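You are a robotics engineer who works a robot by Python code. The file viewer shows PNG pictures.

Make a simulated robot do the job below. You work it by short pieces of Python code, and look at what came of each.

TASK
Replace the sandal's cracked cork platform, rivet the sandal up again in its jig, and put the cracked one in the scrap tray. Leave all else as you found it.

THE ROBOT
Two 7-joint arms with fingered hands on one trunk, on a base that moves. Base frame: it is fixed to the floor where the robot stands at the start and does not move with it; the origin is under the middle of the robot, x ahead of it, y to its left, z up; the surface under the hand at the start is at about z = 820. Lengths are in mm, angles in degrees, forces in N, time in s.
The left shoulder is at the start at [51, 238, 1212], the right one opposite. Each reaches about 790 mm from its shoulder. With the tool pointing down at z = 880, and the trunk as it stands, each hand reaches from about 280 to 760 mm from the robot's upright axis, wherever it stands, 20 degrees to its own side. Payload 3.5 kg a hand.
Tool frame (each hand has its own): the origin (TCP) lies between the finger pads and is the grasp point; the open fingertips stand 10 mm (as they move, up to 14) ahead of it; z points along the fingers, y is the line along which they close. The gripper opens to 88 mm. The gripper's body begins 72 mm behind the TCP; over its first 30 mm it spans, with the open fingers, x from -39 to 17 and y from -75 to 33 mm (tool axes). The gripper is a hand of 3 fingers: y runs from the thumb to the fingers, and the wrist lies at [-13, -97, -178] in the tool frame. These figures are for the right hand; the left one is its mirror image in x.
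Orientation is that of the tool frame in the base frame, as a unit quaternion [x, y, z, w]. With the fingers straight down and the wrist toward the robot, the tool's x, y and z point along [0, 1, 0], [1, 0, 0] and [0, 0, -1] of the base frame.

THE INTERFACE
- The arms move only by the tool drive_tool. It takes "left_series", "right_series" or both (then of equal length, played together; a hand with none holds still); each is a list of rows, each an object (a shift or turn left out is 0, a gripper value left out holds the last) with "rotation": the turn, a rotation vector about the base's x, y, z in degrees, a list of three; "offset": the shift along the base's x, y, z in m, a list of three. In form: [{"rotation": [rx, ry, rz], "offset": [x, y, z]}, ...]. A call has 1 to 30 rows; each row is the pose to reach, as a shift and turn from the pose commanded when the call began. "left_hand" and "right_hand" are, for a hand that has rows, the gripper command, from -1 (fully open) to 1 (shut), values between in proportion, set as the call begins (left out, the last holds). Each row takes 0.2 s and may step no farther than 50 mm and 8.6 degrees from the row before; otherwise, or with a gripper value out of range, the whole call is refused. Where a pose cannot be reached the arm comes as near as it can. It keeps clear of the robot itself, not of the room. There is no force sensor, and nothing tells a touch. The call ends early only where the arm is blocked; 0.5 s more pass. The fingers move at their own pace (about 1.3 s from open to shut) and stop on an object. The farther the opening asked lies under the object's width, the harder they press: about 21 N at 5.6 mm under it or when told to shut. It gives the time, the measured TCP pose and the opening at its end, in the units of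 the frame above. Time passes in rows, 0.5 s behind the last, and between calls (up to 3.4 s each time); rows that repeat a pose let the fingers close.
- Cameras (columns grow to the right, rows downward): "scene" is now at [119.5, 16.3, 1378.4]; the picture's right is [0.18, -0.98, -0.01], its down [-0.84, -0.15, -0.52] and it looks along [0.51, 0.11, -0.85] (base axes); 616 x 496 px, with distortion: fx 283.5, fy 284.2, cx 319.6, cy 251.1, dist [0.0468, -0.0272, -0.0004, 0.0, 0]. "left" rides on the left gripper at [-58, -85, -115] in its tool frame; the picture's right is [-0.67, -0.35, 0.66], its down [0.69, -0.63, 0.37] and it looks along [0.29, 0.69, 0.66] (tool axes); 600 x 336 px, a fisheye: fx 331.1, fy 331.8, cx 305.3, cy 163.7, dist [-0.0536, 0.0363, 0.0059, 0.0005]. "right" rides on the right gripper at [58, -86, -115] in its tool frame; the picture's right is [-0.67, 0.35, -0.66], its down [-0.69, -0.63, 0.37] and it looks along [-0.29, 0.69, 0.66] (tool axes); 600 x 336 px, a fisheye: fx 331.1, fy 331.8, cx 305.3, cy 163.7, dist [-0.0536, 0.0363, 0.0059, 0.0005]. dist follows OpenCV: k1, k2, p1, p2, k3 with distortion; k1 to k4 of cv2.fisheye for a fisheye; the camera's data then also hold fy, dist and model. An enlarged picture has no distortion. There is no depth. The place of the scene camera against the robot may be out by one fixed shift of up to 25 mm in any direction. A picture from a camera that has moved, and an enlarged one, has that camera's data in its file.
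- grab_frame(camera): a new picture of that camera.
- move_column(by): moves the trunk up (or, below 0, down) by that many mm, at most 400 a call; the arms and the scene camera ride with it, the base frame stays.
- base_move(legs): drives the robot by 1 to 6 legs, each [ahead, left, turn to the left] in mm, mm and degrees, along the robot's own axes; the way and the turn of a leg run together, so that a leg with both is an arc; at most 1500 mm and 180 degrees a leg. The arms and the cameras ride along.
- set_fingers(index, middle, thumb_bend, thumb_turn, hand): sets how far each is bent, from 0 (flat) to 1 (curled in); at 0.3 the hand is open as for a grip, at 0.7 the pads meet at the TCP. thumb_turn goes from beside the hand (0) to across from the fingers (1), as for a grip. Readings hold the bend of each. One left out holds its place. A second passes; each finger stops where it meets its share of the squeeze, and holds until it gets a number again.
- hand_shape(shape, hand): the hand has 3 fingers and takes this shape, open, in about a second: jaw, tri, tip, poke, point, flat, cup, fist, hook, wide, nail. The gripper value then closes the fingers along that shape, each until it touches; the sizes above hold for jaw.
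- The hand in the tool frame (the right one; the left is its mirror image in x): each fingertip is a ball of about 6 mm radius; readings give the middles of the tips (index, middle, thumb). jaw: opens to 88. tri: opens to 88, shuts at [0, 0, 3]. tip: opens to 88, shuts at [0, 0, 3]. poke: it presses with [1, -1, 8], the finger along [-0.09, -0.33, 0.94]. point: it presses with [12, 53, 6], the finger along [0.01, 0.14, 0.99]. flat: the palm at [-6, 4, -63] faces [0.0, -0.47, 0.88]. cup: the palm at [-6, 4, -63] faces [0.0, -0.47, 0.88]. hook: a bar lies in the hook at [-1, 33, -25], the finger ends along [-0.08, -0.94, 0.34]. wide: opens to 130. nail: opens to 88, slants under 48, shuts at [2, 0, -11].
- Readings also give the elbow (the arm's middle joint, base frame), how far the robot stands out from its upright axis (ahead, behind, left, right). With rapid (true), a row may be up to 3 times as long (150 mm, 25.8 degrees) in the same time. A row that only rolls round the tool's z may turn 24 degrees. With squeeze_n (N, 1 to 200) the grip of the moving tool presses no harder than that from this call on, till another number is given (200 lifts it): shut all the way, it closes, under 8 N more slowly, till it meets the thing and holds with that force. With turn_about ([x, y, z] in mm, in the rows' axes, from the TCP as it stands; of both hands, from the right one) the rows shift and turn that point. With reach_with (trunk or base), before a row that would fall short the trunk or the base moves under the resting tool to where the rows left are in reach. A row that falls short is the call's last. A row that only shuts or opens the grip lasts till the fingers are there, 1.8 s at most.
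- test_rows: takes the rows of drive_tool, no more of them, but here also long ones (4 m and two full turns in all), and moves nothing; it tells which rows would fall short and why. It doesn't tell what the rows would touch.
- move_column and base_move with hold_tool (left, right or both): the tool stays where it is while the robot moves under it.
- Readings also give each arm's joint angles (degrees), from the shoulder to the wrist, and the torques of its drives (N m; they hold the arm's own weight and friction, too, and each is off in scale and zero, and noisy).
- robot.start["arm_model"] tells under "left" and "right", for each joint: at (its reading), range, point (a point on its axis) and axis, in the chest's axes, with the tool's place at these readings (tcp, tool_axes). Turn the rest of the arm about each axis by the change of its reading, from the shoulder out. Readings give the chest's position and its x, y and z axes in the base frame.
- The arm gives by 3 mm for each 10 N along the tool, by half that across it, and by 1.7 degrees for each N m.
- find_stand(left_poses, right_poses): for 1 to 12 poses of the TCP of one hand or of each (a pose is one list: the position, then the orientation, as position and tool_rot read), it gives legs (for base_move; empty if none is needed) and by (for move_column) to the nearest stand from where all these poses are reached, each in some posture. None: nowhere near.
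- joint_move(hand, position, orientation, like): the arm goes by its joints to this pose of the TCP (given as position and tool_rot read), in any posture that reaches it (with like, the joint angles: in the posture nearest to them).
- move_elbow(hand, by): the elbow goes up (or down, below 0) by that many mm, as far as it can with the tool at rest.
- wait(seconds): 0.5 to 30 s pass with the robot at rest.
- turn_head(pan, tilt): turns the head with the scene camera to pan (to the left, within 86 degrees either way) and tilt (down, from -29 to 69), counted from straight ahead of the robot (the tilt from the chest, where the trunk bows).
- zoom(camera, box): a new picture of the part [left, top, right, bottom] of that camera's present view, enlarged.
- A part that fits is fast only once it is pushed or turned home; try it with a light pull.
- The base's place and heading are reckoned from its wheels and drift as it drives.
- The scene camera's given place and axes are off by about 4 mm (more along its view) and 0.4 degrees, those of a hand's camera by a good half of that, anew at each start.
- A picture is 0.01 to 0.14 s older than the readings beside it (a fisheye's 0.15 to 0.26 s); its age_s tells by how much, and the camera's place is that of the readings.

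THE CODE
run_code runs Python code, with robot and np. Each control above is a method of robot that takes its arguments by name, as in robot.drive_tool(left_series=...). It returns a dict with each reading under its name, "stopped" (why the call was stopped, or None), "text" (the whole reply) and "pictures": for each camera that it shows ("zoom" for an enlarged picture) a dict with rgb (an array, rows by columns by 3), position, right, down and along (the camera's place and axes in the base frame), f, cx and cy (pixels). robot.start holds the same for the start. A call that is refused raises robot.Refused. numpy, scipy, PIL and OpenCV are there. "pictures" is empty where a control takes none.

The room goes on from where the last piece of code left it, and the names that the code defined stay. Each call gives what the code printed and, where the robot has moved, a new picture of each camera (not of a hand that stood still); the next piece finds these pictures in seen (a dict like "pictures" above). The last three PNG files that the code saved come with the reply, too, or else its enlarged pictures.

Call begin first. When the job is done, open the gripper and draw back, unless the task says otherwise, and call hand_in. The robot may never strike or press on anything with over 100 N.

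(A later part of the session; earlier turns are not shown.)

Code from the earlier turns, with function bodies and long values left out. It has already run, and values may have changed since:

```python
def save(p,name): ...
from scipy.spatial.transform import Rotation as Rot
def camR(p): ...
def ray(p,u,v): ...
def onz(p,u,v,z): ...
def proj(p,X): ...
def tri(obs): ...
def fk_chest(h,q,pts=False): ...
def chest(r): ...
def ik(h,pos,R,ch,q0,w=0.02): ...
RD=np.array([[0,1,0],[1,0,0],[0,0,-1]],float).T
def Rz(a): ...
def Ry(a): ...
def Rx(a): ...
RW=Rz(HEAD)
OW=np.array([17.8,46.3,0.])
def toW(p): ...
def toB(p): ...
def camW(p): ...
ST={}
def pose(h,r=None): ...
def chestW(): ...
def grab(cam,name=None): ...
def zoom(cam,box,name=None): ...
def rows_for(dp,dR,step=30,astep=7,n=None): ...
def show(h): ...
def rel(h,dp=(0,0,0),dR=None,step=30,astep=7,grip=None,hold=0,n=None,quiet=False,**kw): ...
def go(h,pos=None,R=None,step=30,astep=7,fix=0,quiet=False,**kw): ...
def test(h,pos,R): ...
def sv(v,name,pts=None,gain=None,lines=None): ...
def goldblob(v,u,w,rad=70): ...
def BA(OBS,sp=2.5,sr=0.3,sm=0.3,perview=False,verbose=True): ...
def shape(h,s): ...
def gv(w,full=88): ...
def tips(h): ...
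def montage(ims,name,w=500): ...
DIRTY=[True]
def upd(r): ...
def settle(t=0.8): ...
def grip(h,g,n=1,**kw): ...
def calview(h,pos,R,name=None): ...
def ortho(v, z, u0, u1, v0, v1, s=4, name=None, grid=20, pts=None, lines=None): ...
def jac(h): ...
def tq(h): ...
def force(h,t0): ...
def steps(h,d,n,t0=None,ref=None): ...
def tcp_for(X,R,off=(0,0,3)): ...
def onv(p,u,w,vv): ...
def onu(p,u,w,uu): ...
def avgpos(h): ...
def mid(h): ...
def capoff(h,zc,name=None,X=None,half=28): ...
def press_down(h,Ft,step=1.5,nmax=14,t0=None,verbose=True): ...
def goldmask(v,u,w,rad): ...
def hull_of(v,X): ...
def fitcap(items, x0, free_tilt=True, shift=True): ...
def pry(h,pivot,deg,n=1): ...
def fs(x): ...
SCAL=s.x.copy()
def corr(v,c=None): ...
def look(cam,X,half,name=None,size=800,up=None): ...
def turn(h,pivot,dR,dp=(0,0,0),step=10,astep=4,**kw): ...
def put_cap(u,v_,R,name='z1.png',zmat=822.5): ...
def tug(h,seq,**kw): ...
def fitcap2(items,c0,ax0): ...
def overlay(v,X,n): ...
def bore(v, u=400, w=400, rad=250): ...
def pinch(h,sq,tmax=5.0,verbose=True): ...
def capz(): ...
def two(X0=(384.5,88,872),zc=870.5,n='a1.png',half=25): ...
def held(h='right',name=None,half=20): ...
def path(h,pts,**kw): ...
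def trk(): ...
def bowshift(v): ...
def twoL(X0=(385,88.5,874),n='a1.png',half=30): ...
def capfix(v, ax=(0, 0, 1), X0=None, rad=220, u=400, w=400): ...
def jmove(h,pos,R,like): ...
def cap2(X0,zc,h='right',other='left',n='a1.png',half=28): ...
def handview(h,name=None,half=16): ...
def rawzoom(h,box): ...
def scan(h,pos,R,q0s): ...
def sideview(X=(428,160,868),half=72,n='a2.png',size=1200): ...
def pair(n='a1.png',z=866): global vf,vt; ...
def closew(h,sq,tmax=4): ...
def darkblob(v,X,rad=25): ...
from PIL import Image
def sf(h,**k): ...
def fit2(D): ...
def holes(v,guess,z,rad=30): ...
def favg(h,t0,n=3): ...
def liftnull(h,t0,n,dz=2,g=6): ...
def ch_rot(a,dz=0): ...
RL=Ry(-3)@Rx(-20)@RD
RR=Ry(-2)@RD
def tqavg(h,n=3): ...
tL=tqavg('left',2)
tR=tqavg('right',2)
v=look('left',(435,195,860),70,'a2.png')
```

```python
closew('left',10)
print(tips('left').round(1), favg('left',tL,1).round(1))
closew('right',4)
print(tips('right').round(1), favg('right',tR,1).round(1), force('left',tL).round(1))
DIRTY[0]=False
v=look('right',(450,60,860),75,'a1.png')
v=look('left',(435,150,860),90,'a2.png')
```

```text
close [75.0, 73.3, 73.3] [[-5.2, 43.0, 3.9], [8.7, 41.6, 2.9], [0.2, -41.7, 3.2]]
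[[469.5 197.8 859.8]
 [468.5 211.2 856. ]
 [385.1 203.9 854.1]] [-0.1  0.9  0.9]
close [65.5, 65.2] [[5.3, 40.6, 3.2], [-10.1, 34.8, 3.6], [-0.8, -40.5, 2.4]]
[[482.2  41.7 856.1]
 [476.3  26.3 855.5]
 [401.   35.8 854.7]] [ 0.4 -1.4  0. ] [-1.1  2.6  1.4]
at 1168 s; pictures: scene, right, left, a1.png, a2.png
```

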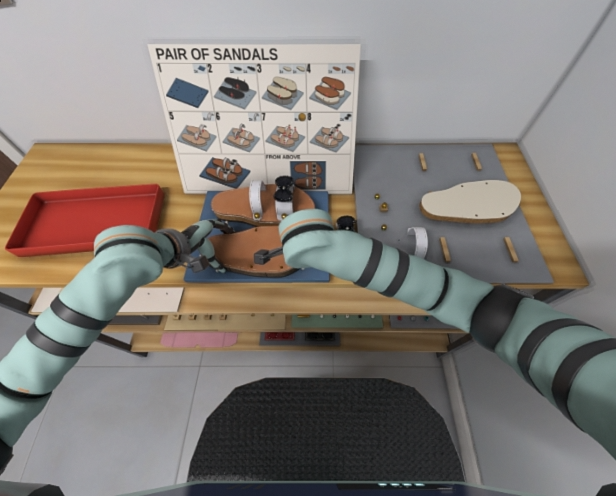

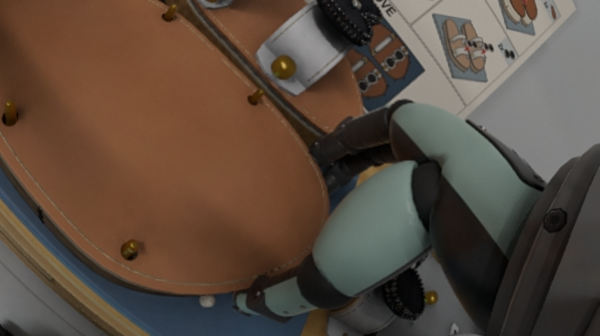

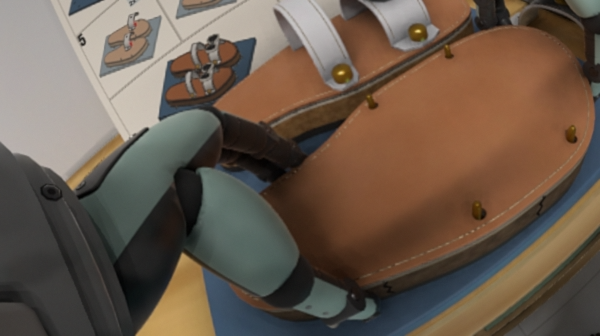

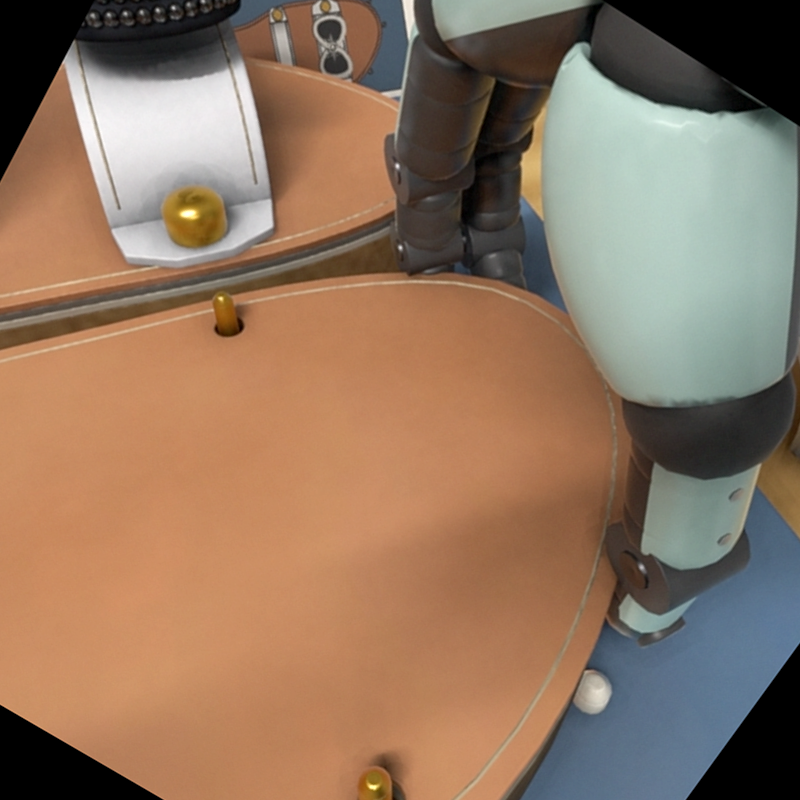

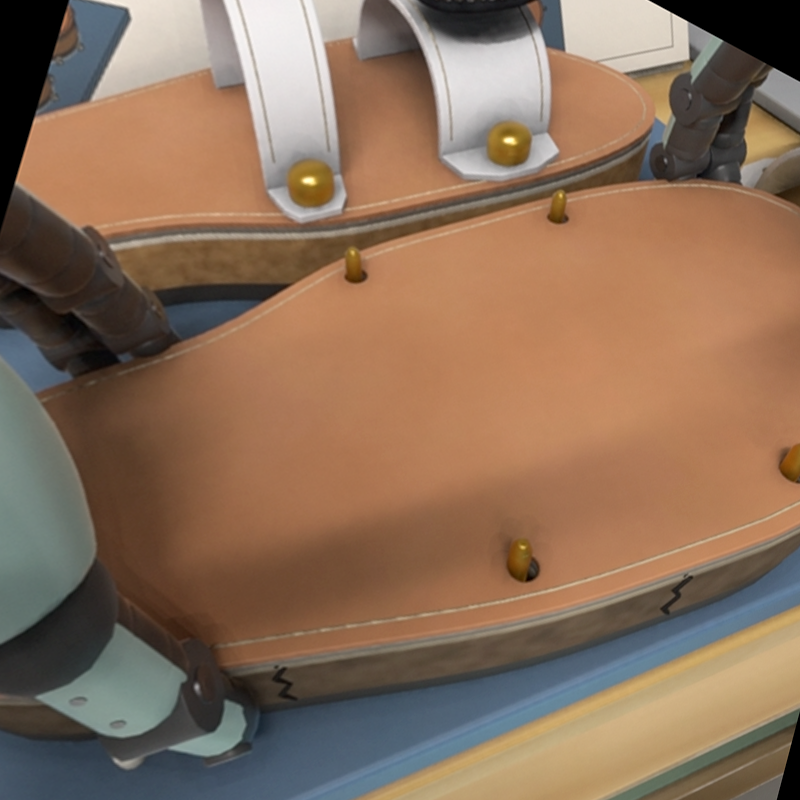

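```python
def rel2(dl,dr=None,step=30,hold=1,n=None,dRl=None,dRr=None):
    dl=np.array(dl,float); dr=dl if dr is None else np.array(dr,float)
    if n is None: n=int(max(1,np.ceil(max(np.linalg.norm(dl),np.linalg.norm(dr))/step)))
    a=rows_for(dl,np.eye(3) if dRl is None else dRl,n=n); b=rows_for(dr,np.eye(3) if dRr is None else dRr,n=n)
    r=upd(robot.drive_tool(left_series=a+[a[-1]]*hold,right_series=b+[b[-1]]*hold))
    if r['stopped']: print('STOPPED',r['stopped'])
    return r
def st2():
    print('L',pose('left')[0].round(1),force('left',tL).round(1),ST['left_gripper_width'],'R',pose('right')[0].round(1),force('right',tR).round(1),ST['right_gripper_width'])
for i in range(3):
    rel2((0,0,2)); st2()
DIRTY[0]=False
v=look('right',(450,60,860),75,'a1.png')
v=look('left',(435,150,860),90,'a2.png')
v=look('scene',(400,135,855),130,'a0.png')
```

```text
L [427.1 203.8 859.7] [-2.2  3.7  0.5] 71.7 R [442.   36.3 859.5] [-0.2 -2.2  0.5] 65.3
L [426.7 205.3 861.3] [-1.   3.5 -0.1] 72.8 R [441.9  36.7 861.1] [-0.4 -2.   0.1] 62.6
L [427.3 204.6 864.3] [-1.   4.2 -0.8] 73.1 R [441.   36.9 863.8] [-0. -3.  0.] 62.5
at 1170 s; pictures: scene, right, left, a1.png, a2.png, a0.png
```

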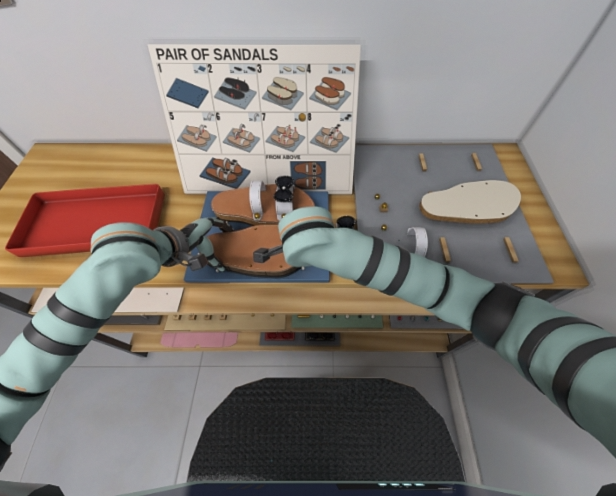

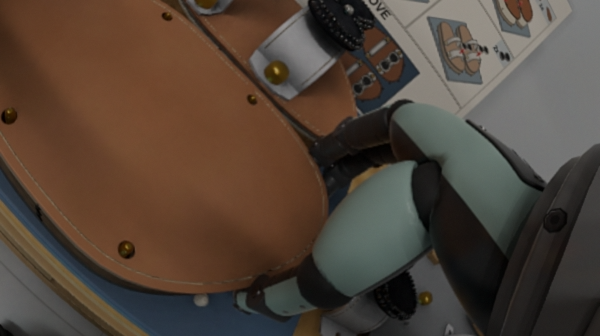

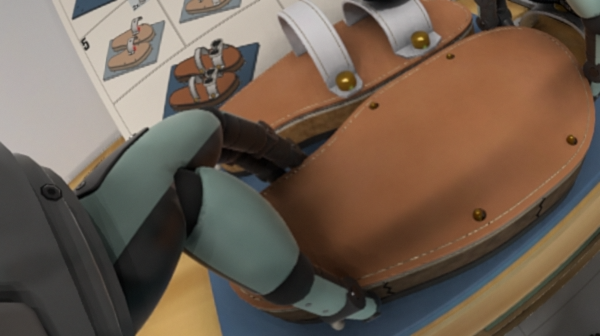

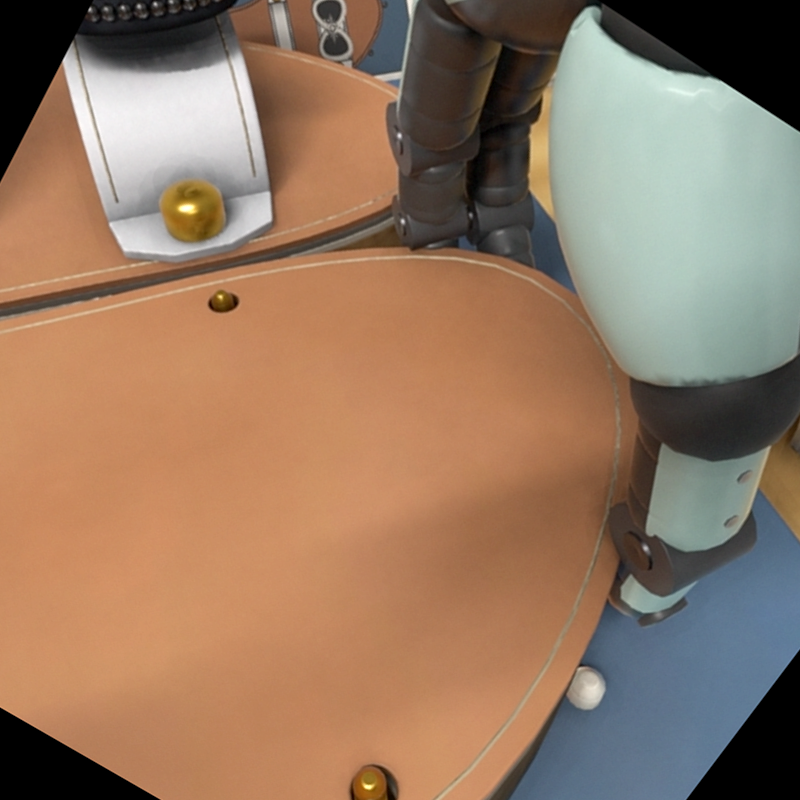

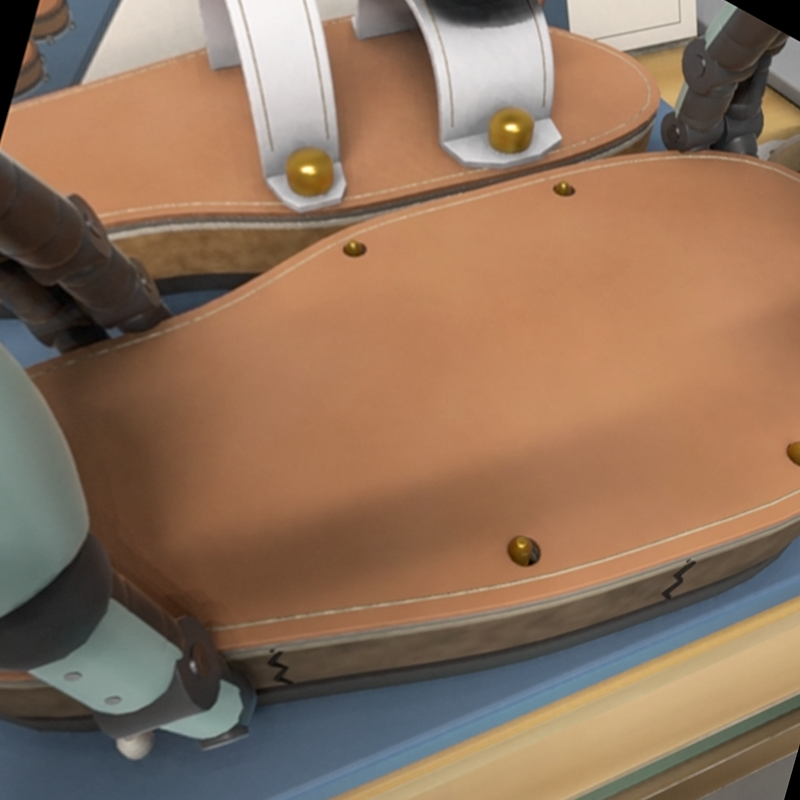

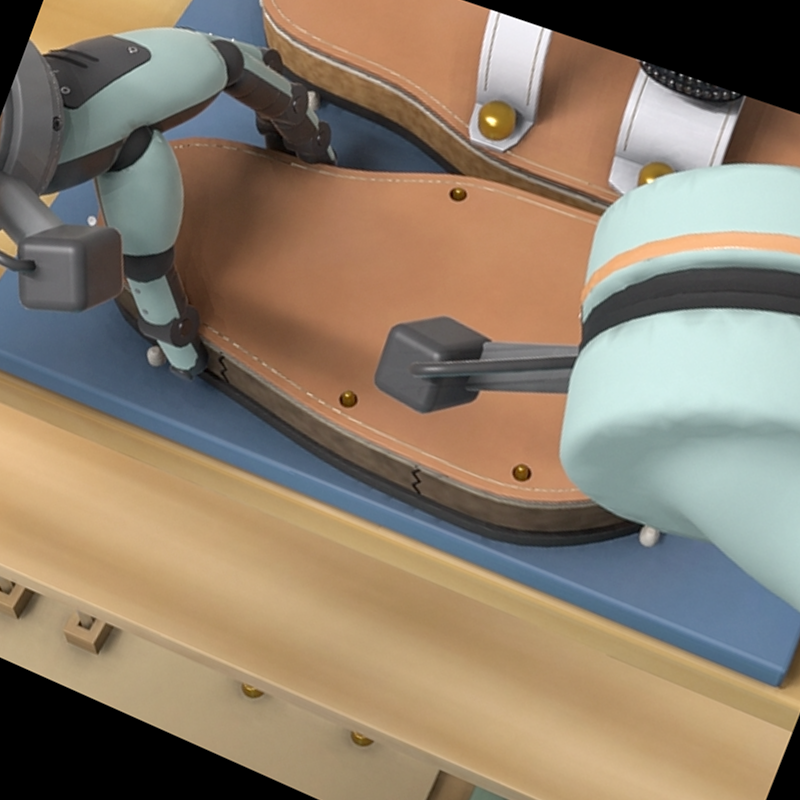

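```python
def test2(offs):
    rows=[dict(offset=[float(x) for x in RW@np.array(o,float)/1000]) for o in offs]
    print(robot.test_rows(left_series=rows,right_series=rows)['text'])
test2([(0,0,50),(0,-160,50),(5,-320,50),(5,-483,50),(5,-483,-14)])
test2([(0,0,50),(0,-160,50),(5,-320,50),(5,-400,50)])
```

```text
left hand would fall short: row 5 (row 5: the arm would meet the robot's body; short by 32.0 mm and 0.0 degrees; the last pose is in reach with the trunk moved by -100.0 mm; with reach_with the robot looks for a place from which the rows are in reach)
left fingertips at the last pose, as now bent (base frame): [[358.0, -392.0, 851.0], [362.0, -379.0, 847.0], [280.0, -355.0, 845.0]]
right fingertips at the last pose, as now bent (base frame): [[313.0, -541.0, 848.0], [300.0, -551.0, 848.0], [237.0, -518.0, 845.0]]
every row is in reach
left fingertips at the last pose, as now bent (base frame): [[388.0, -314.0, 915.0], [392.0, -302.0, 911.0], [310.0, -278.0, 909.0]]
right fingertips at the last pose, as now bent (base frame): [[343.0, -464.0, 912.0], [330.0, -474.0, 912.0], [267.0, -441.0, 909.0]]
at 1170 s; pictures: scene
```

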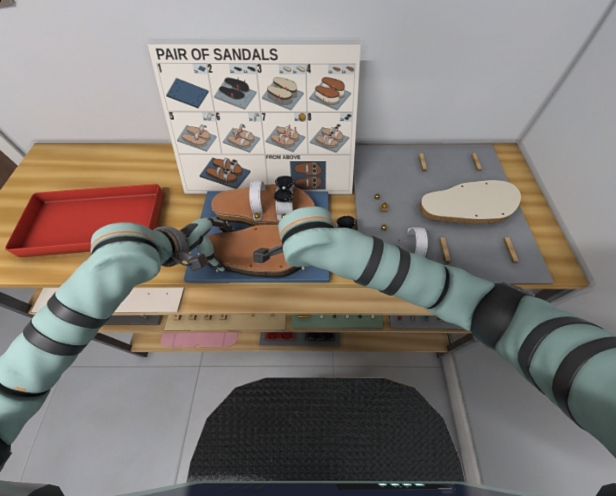

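```python
rel2((0,0,-6.5),step=2.5); st2()
grip('right',gv(80),squeeze_n=10); grip('left',gv(86),squeeze_n=10)
rel2((0,0,60),step=12)
def P7(p,R): return [float(x) for x in toB(np.array(p,float))]+[float(x) for x in Rot.from_matrix(RW@R).as_quat()]
gL=np.array([427.5,204,857])-[431.4,132.7,843]; gR=np.array([441.5,37,857])-[431.4,132.7,843]
def poses(coms):
    L=[];Rr=[]
    for c,yw in coms:
        L.append(P7(np.array(c)+Rz(yw)@gL,Rz(yw)@RL)); Rr.append(P7(np.array(c)+Rz(yw)@gR,Rz(yw)@RR))
    return L,Rr
cj=((431.4,132.7,843),0); cn=((437,-350,835),0); cw=((566,-348,835),5)
for nm,cs in (('near',[cj,cn]),('new',[cj,cw]),('all',[cj,cn,cw,((566,-348,900),5),((431.4,132.7,900),0)])):
    L,Rr=poses(cs); print(nm,robot.find_stand(left_poses=L,right_poses=Rr)['text'])
```

```text
L [427.6 204.2 858.1] [-0.3  3.8 -0.8] 71.9 R [441.1  37.5 857.8] [ 0.8 -1.6  0.8] 64.3
grip -0.818 w 81.4 [0.33, 0.33, 0.32, 0.98] [[5.0, 46.5, 3.2], [-10.1, 45.0, 3.1], [0.1, -46.6, 2.1]] [440.8  37.7 857.6]
grip -0.955 w 82.2 [0.31, 0.31, 0.34, 0.97] [[-5.7, 48.1, 3.2], [10.1, 48.3, 3.1], [-0.4, -49.0, 1.6]] [428.3 201.9 858.4]
near legs: [[0.0, -75.0, 0.0]]
by: -200.0
new legs: [[0.0, -150.0, 0.0]]
by: -200.0
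all legs: [[0.0, -150.0, 0.0]]
by: -200.0
at 1177 s; pictures: scene, right, left
```

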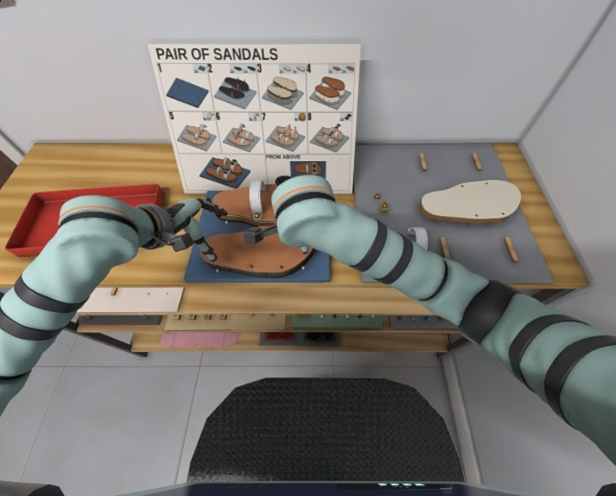

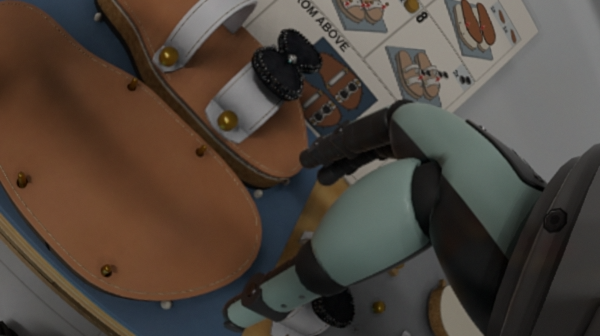

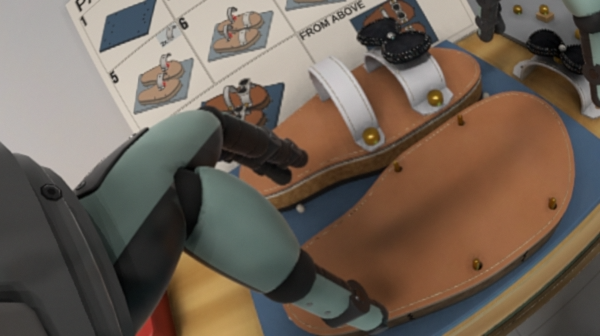

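```python
print(SCAL, OW)
rel2((0,0,25),step=12)
def posts_px(v,P):
    out={}
    for k,X in P.items():
        c=proj(v,X)[0]; out[k]=c.round(1)
    return out
vR0=look('right',(440,100,868),90,'a0.png'); vL0=look('left',(440,120,868),90)
r=upd(robot.base_move(legs=[[0,0,-15]],hold_tool='both')); print(r['stopped'],ST['robot x, y, heading']); show('left'); show('right')
r=upd(robot.move_column(by=-100,hold_tool='both')); print(r['stopped']); show('left'); show('right')
vR1=look('right',(440,100,868),90,'a1.png'); vL1=look('left',(440,120,868),90)
```

```text
[  7.54   6.38 -10.34   0.15  -0.15   0.06] [17.8 46.3  0. ]
None [17.4, 44.0, -36.4]
left pos [428.5 201.6 942.6] rot [-20.2  -2.8  -1.2] w 82.2 elbow [ 121.  465. 1026.] q [-11.2, 51.8, 6.0, 139.7, 61.9, -81.6, 77.5] chestz 1207.6 stopped None
right pos [442.   34.1 943.6] rot [-0.5 -1.9 -0.4] w 81.3 elbow [ 228. -228. 1027.] q [57.5, -2.2, -55.8, 92.6, 50.7, -119.3, 101.7] chestz 1207.6 stopped None
None
left pos [427.7 201.7 943.7] rot [-20.1  -2.9  -1.4] w 82.2 elbow [ 139.  477. 1017.] q [-10.3, 56.1, 11.3, 143.7, 68.2, -85.1, 82.5] chestz 1177.6 stopped None
right pos [439.6  35.3 944.8] rot [-0.5 -1.9 -0.4] w 81.3 elbow [ 234. -218.  997.] q [58.9, -4.4, -51.4, 95.9, 54.4, -128.6, 103.9] chestz 1177.6 stopped None
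at 1184 s; pictures: scene, right, left, a0.png, a1.png
```

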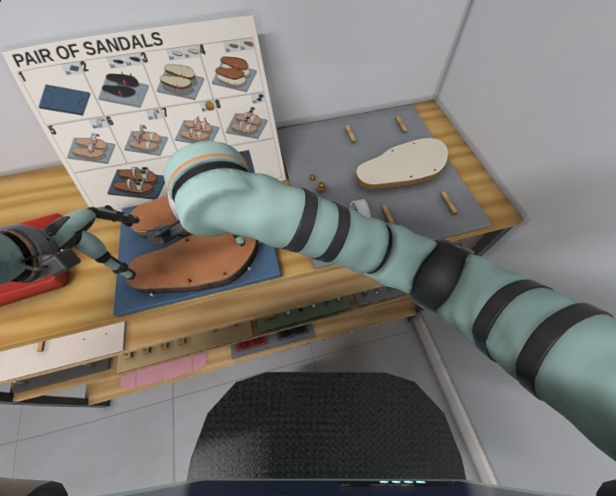

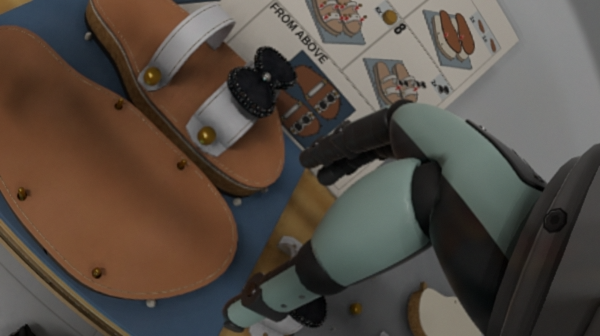

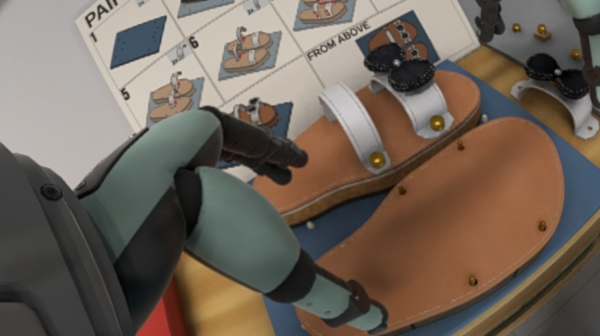

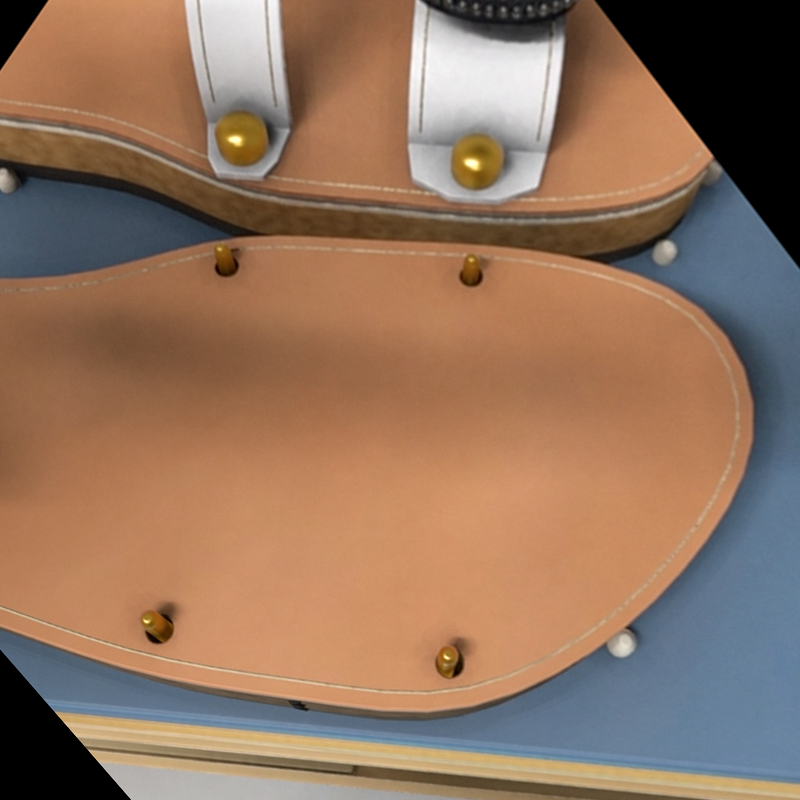

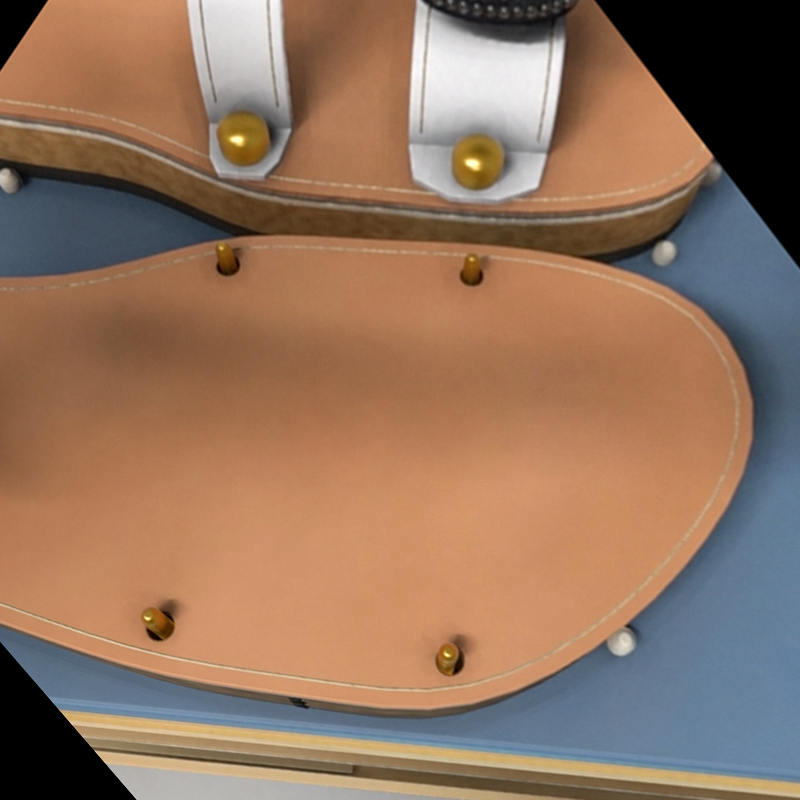

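```python
test2([(0,0,-86),(0,0,-30),(0,-160,-30),(5,-320,-30),(5,-483,-30),(5,-483,-95)])
print()
test2([(0,0,-30),(0,-160,-30),(70,-320,-30),(135,-481,-30),(135,-481,-95)])
```

```text
every row is in reach
left fingertips at the last pose, as now bent (base frame): [[362.0, -396.0, 850.0], [369.0, -384.0, 845.0], [274.0, -355.0, 844.0]]
right fingertips at the last pose, as now bent (base frame): [[316.0, -546.0, 847.0], [311.0, -559.0, 847.0], [228.0, -516.0, 845.0]]

every row is in reach
left fingertips at the last pose, as now bent (base frame): [[484.0, -442.0, 850.0], [491.0, -429.0, 845.0], [396.0, -401.0, 844.0]]
right fingertips at the last pose, as now bent (base frame): [[438.0, -591.0, 847.0], [433.0, -605.0, 847.0], [350.0, -561.0, 845.0]]
at 1184 s; pictures: scene
```

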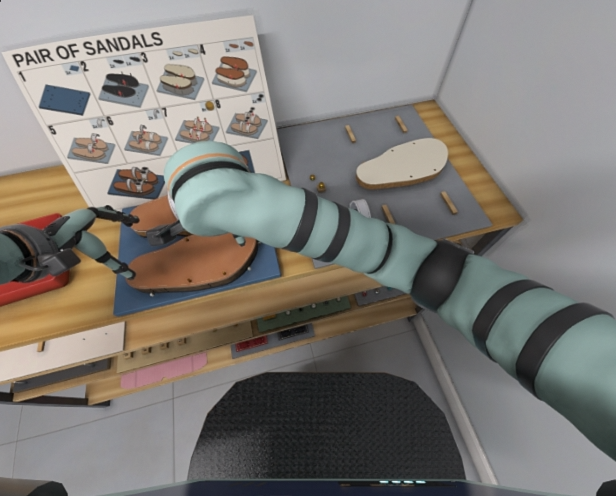

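```python
rel2((0,0,-25),step=12)
def sep():
    (a,Ra),(b,Rb)=pose('left'),pose('right'); print('L',a.round(1),'R',b.round(1),'d',(a-b).round(1),'elb',toW(ST['left_elbow']).round(0),toW(ST['right_elbow']).round(0),'chest',ST['chest position'][2])
sep()
rel2((0,-120,0),step=15); sep()
r=upd(robot.move_elbow(hand='right',by=-60)); sep()
for i in range(3):
    rel2((1.7,-121,0),step=15); sep()
    if toW(ST['right_elbow'])[1]<-450: break
```

```text
L [428.  201.1 918.2] R [440.3  34.1 919.2] d [-12.2 167.   -1. ] elb [126. 469. 995.] [ 242. -233. 1001.] chest 1175.1
L [427.9  82.8 917.4] R [440.5 -84.4 918.2] d [-12.6 167.2  -0.8] elb [216. 387. 940.] [ 212. -336.  990.] chest 1173.6
L [428.2  82.6 917.3] R [441.1 -84.4 918.2] d [-12.9 167.   -0.9] elb [216. 387. 940.] [ 178. -278.  939.] chest 1174.0
L [429.6 -40.2 916.6] R [ 442.6 -207.5  920. ] d [-13.  167.3  -3.4] elb [258. 262. 912.] [ 151. -381.  954.] chest 1174.1
L [ 431.  -160.6  918.5] R [ 445.2 -327.3  919. ] d [-14.1 166.7  -0.5] elb [318. 175. 950.] [ 104. -446.  980.] chest 1175.8
L [ 433.6 -280.   918.2] R [ 446.  -447.9  918.4] d [-12.4 167.9  -0.2] elb [ 327.   77. 1011.] [  70. -480. 1007.] chest 1174.9
at 1196 s; pictures: scene, right, left
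```

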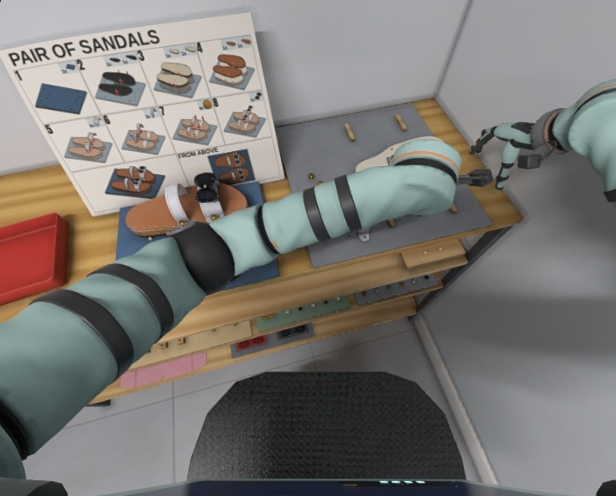

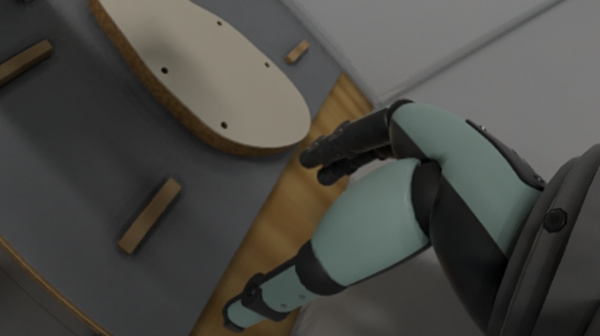

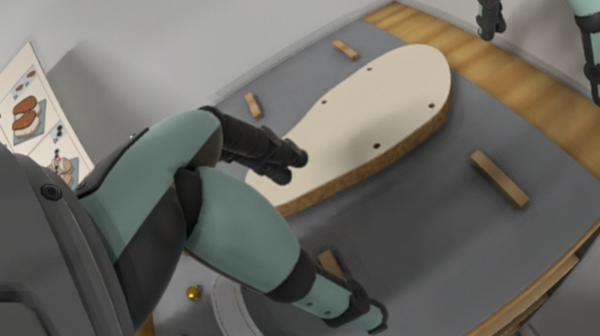

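```python
r=upd(robot.move_elbow(hand='right',by=-50)); sep()
v=look('left',(480,-370,835),170)
ortho(v,834.8,360,640,-520,-180,s=3,name='a0.png',grid=20)
r=upd(robot.turn_head(pan=-80,tilt=40)); settle()
p=robot.grab_frame(camera='scene')['pictures']['scene']; Image.fromarray(p['rgb']).resize((1232,992),Image.LANCZOS).save('a1.png')
print(ST['head pan, tilt'])
r=upd(robot.turn_head(pan=10,tilt=55))
```

```text
L [ 434.  -280.   917.9] R [ 446.3 -447.9  918.3] d [-12.3 167.9  -0.4] elb [ 327.   77. 1011.] [  90. -429.  954.] chest 1174.9
[-80.0, 40.0]
at 1203 s; pictures: scene, a0.png, a1.png
```

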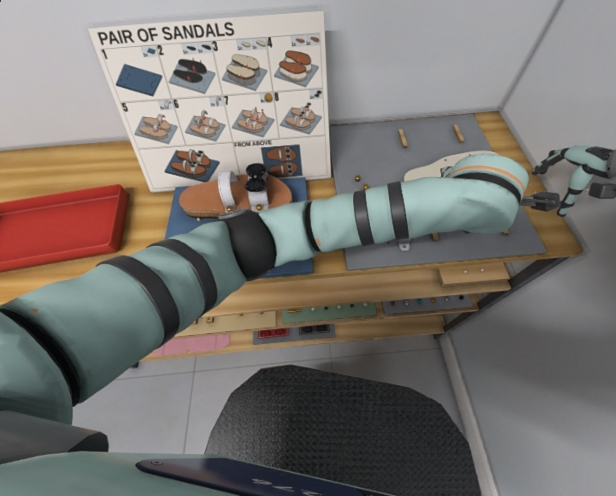

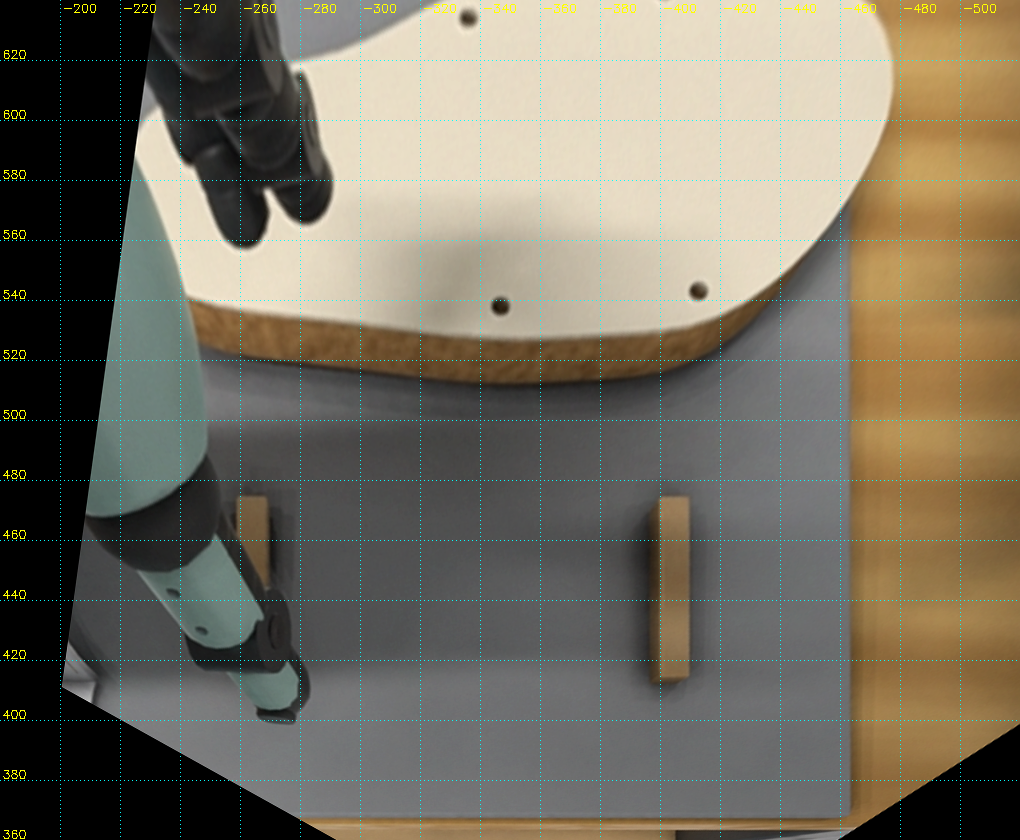

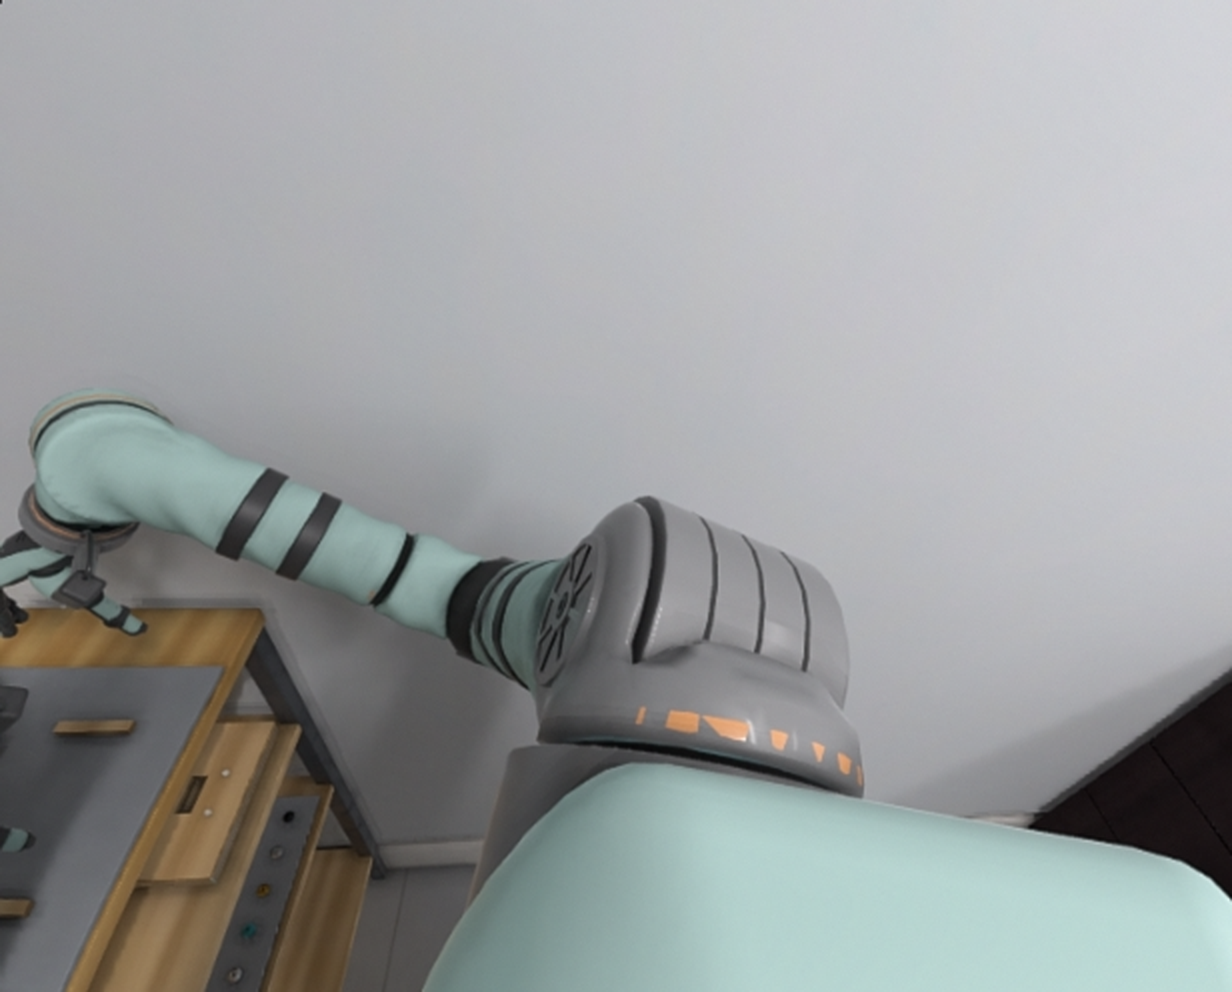

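```python
for i in range(4):
    rel2((-1.4,120.6,0),step=20); sep()
go('left',(427.5,204,885),RL,step=12,fix=1)
go('right',(441.5,37,885),RR,step=12,fix=1)
grip('left',gv(86),squeeze_n=10); grip('right',gv(84),squeeze_n=10)
go('left',(427.5,204,856.5),RL,step=8,fix=2)
go('right',(441.5,37,856.5),RR,step=6,fix=2)
print(tips('left').round(1)); print(tips('right').round(1))
tL=tqavg('left',2); tR=tqavg('right',2)
v=look('right',(450,60,860),75,'a1.png')
v=look('left',(435,150,860),90,'a2.png')
```

```text
L [ 430.4 -159.8  918.6] R [ 444.  -329.2  918.6] d [-13.6 169.5   0. ] elb [335. 182. 967.] [ 106. -380.  934.] chest 1174.9
L [431.6 -40.3 918.5] R [ 444.9 -206.7  918.1] d [-13.3 166.5   0.4] elb [319. 299. 963.] [ 136. -324.  922.] chest 1175.5
L [427.6  79.  916.4] R [442.  -86.4 917.4] d [-14.4 165.4  -1. ] elb [ 263.  431. 1015.] [ 194. -306.  961.] chest 1174.3
L [428.  199.6 918.5] R [440.   33.6 918. ] d [-12.  166.    0.5] elb [ 137.  492. 1043.] [ 246. -237. 1008.] chest 1174.5
left pos [426.8 204.6 885.8] rot [-20.1  -3.   -0.6] w 82.2 elbow [ 122.  483. 1022.] q [-14.9, 58.6, 1.4, 139.1, 52.4, -69.8, 81.3] chestz 1174.5 stopped None
right pos [440.   38.4 886.5] rot [ 0.4 -1.8  0. ] w 81.3 elbow [ 243. -240. 1000.] q [60.6, 0.7, -62.1, 92.3, 50.6, -113.4, 105.3] chestz 1174.5 stopped None
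grip -0.955 w 82.2 [0.31, 0.31, 0.34, 0.97] [[-5.7, 48.1, 3.2], [10.1, 48.3, 3.1], [-0.4, -49.0, 1.6]] [426.9 204.5 885.8]
grip -0.909 w 84.0 [0.33, 0.32, 0.32, 0.98] [[5.0, 46.5, 3.2], [-8.5, 47.9, 3.4], [0.1, -48.3, 2.4]] [442.6  38.5 884.1]
left pos [425.5 203.  857.7] rot [-19.5  -3.1  -0.5] w 82.2 elbow [ 115.  475. 1003.] q [-14.8, 54.8, -2.7, 135.9, 46.8, -67.0, 78.2] chestz 1174.5 stopped None
right pos [440.8  35.8 857.6] rot [-0.4 -2.   0. ] w 81.8 elbow [ 235. -241.  991.] q [59.1, 1.1, -65.2, 89.9, 46.6, -108.5, 104.3] chestz 1175.7 stopped None
[[473.6 196.5 859.3]
 [474.1 211.4 854.1]
 [376.7 202.  853.8]]
[[488.4  40.6 856.2]
 [488.8  27.3 855.9]
 [392.6  35.9 853.5]]
at 1225 s; pictures: scene, right, left, a1.png, a2.png
```

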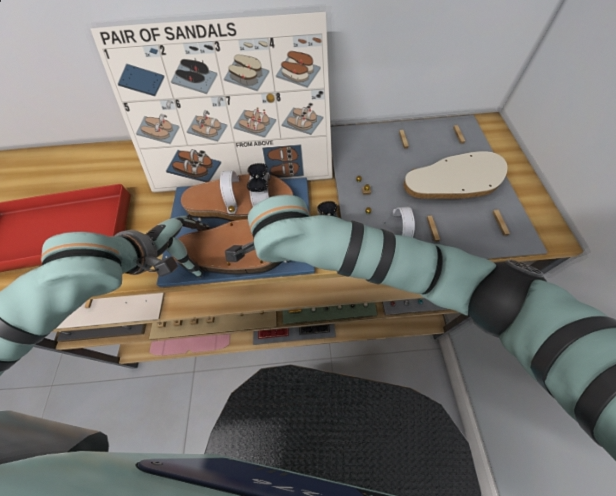

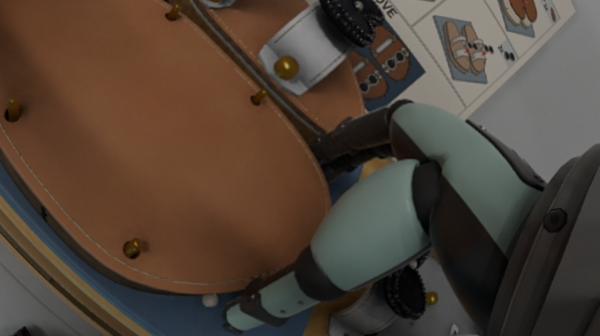

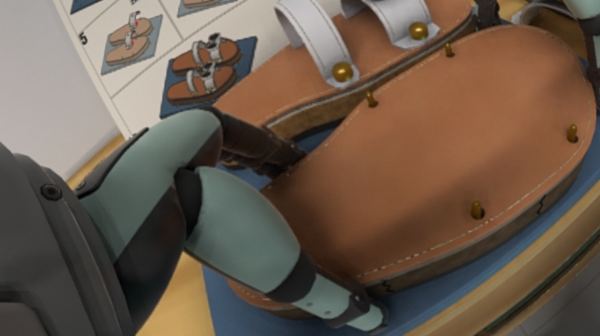

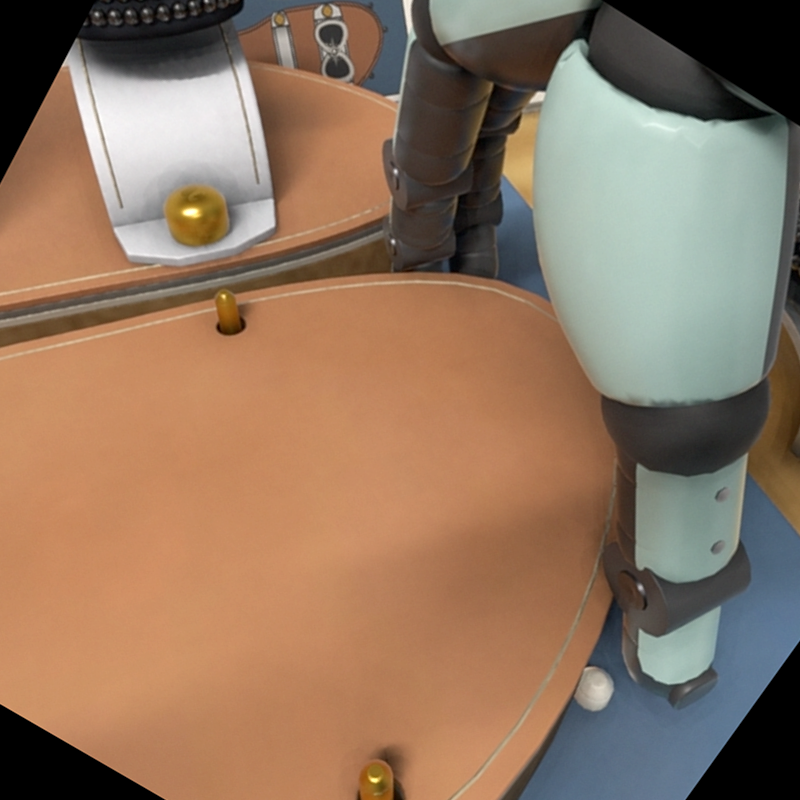

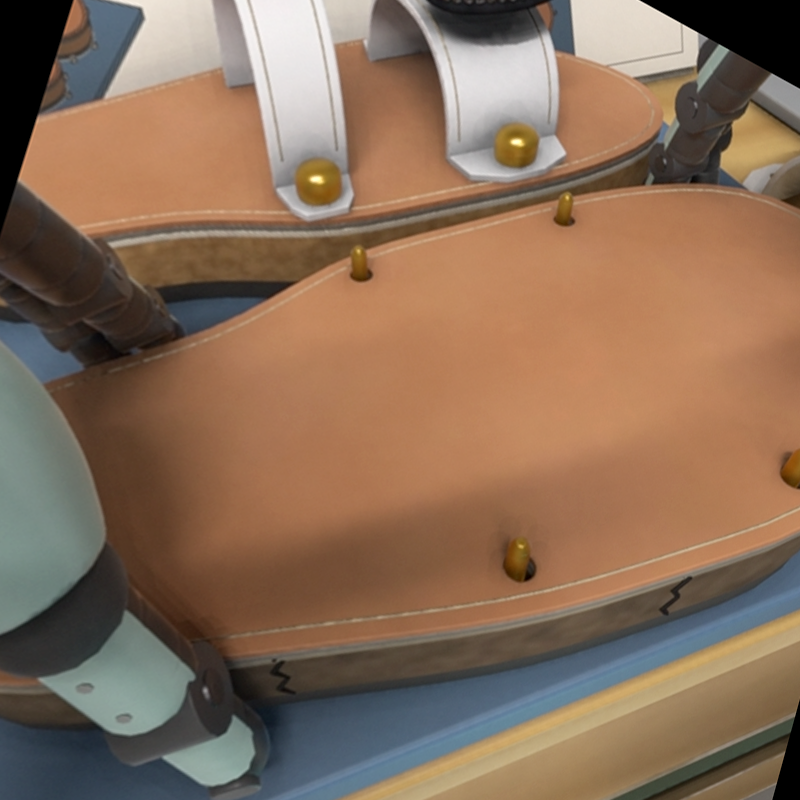

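```python
rel('left',(1,0.5,-0.7),quiet=True); rel('right',(0.5,0.7,-0.7),quiet=True)
closew('left',10); closew('right',4); st2()
for i in range(6):
    rel2((0,0,2.7)); st2()
    if force('left',tL)[2]+force('right',tR)[2]<-4: break
DIRTY[0]=False
print(tips('left').round(1)); print(tips('right').round(1))
v=look('right',(450,60,875),75,'a1.png')
v=look('left',(435,150,870),90,'a2.png')
v=look('scene',(400,135,855),130,'a0.png')
```

```text
close [75.7, 73.7, 73.4] [[-4.9, 44.1, 4.4], [10.5, 42.2, 3.3], [1.7, -41.6, 2.8]]
close [72.9, 70.8, 69.4, 69.3] [[5.6, 41.0, 4.0], [-9.3, 34.9, 3.5], [-1.6, -43.1, 3.1]]
L [427.5 202.9 856.4] [-0.7  1.9 -1.3] 73.3 R [442.   37.6 856.2] [ 0.7 -1.5  0.3] 69.3
L [428.9 203.6 859.7] [ 0.2  2.3 -2.2] 73.3 R [440.3  37.7 857.8] [ 0.6 -1.7 -0.8] 69.1
L [428.6 202.8 863.7] [-2.1  2.4 -0.1] 72.6 R [442.5  36.9 861.4] [ 0.6 -1.2 -0.5] 69.0
L [428.3 202.2 865.7] [-1.8  3.5 -0.7] 72.6 R [442.4  38.2 863. ] [ 0.6 -1.8 -0.5] 69.1
L [427.6 203.1 867.1] [-2.1  3.5  0.5] 72.5 R [442.5  38.3 866.2] [ 0.1 -1.5 -0.3] 69.1
L [428.9 203.3 871.4] [-2.7  2.9  0.7] 72.5 R [442.6  37.  868.5] [ 1.1 -0.9 -1. ] 69.1
L [427.4 202.6 873.2] [-1.7  4.7 -0.6] 72.5 R [441.8  37.1 871.3] [ 1.  -2.2 -1.3] 69.1
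[[471.2 198.1 873.9]
 [469.8 211.5 868.8]
 [385.7 202.5 869.6]]
[[482.9  42.9 868.6]
 [476.9  28.3 868.4]
 [399.5  37.4 866.9]]
at 1234 s; pictures: scene, right, left, a1.png, a2.png, a0.png
```

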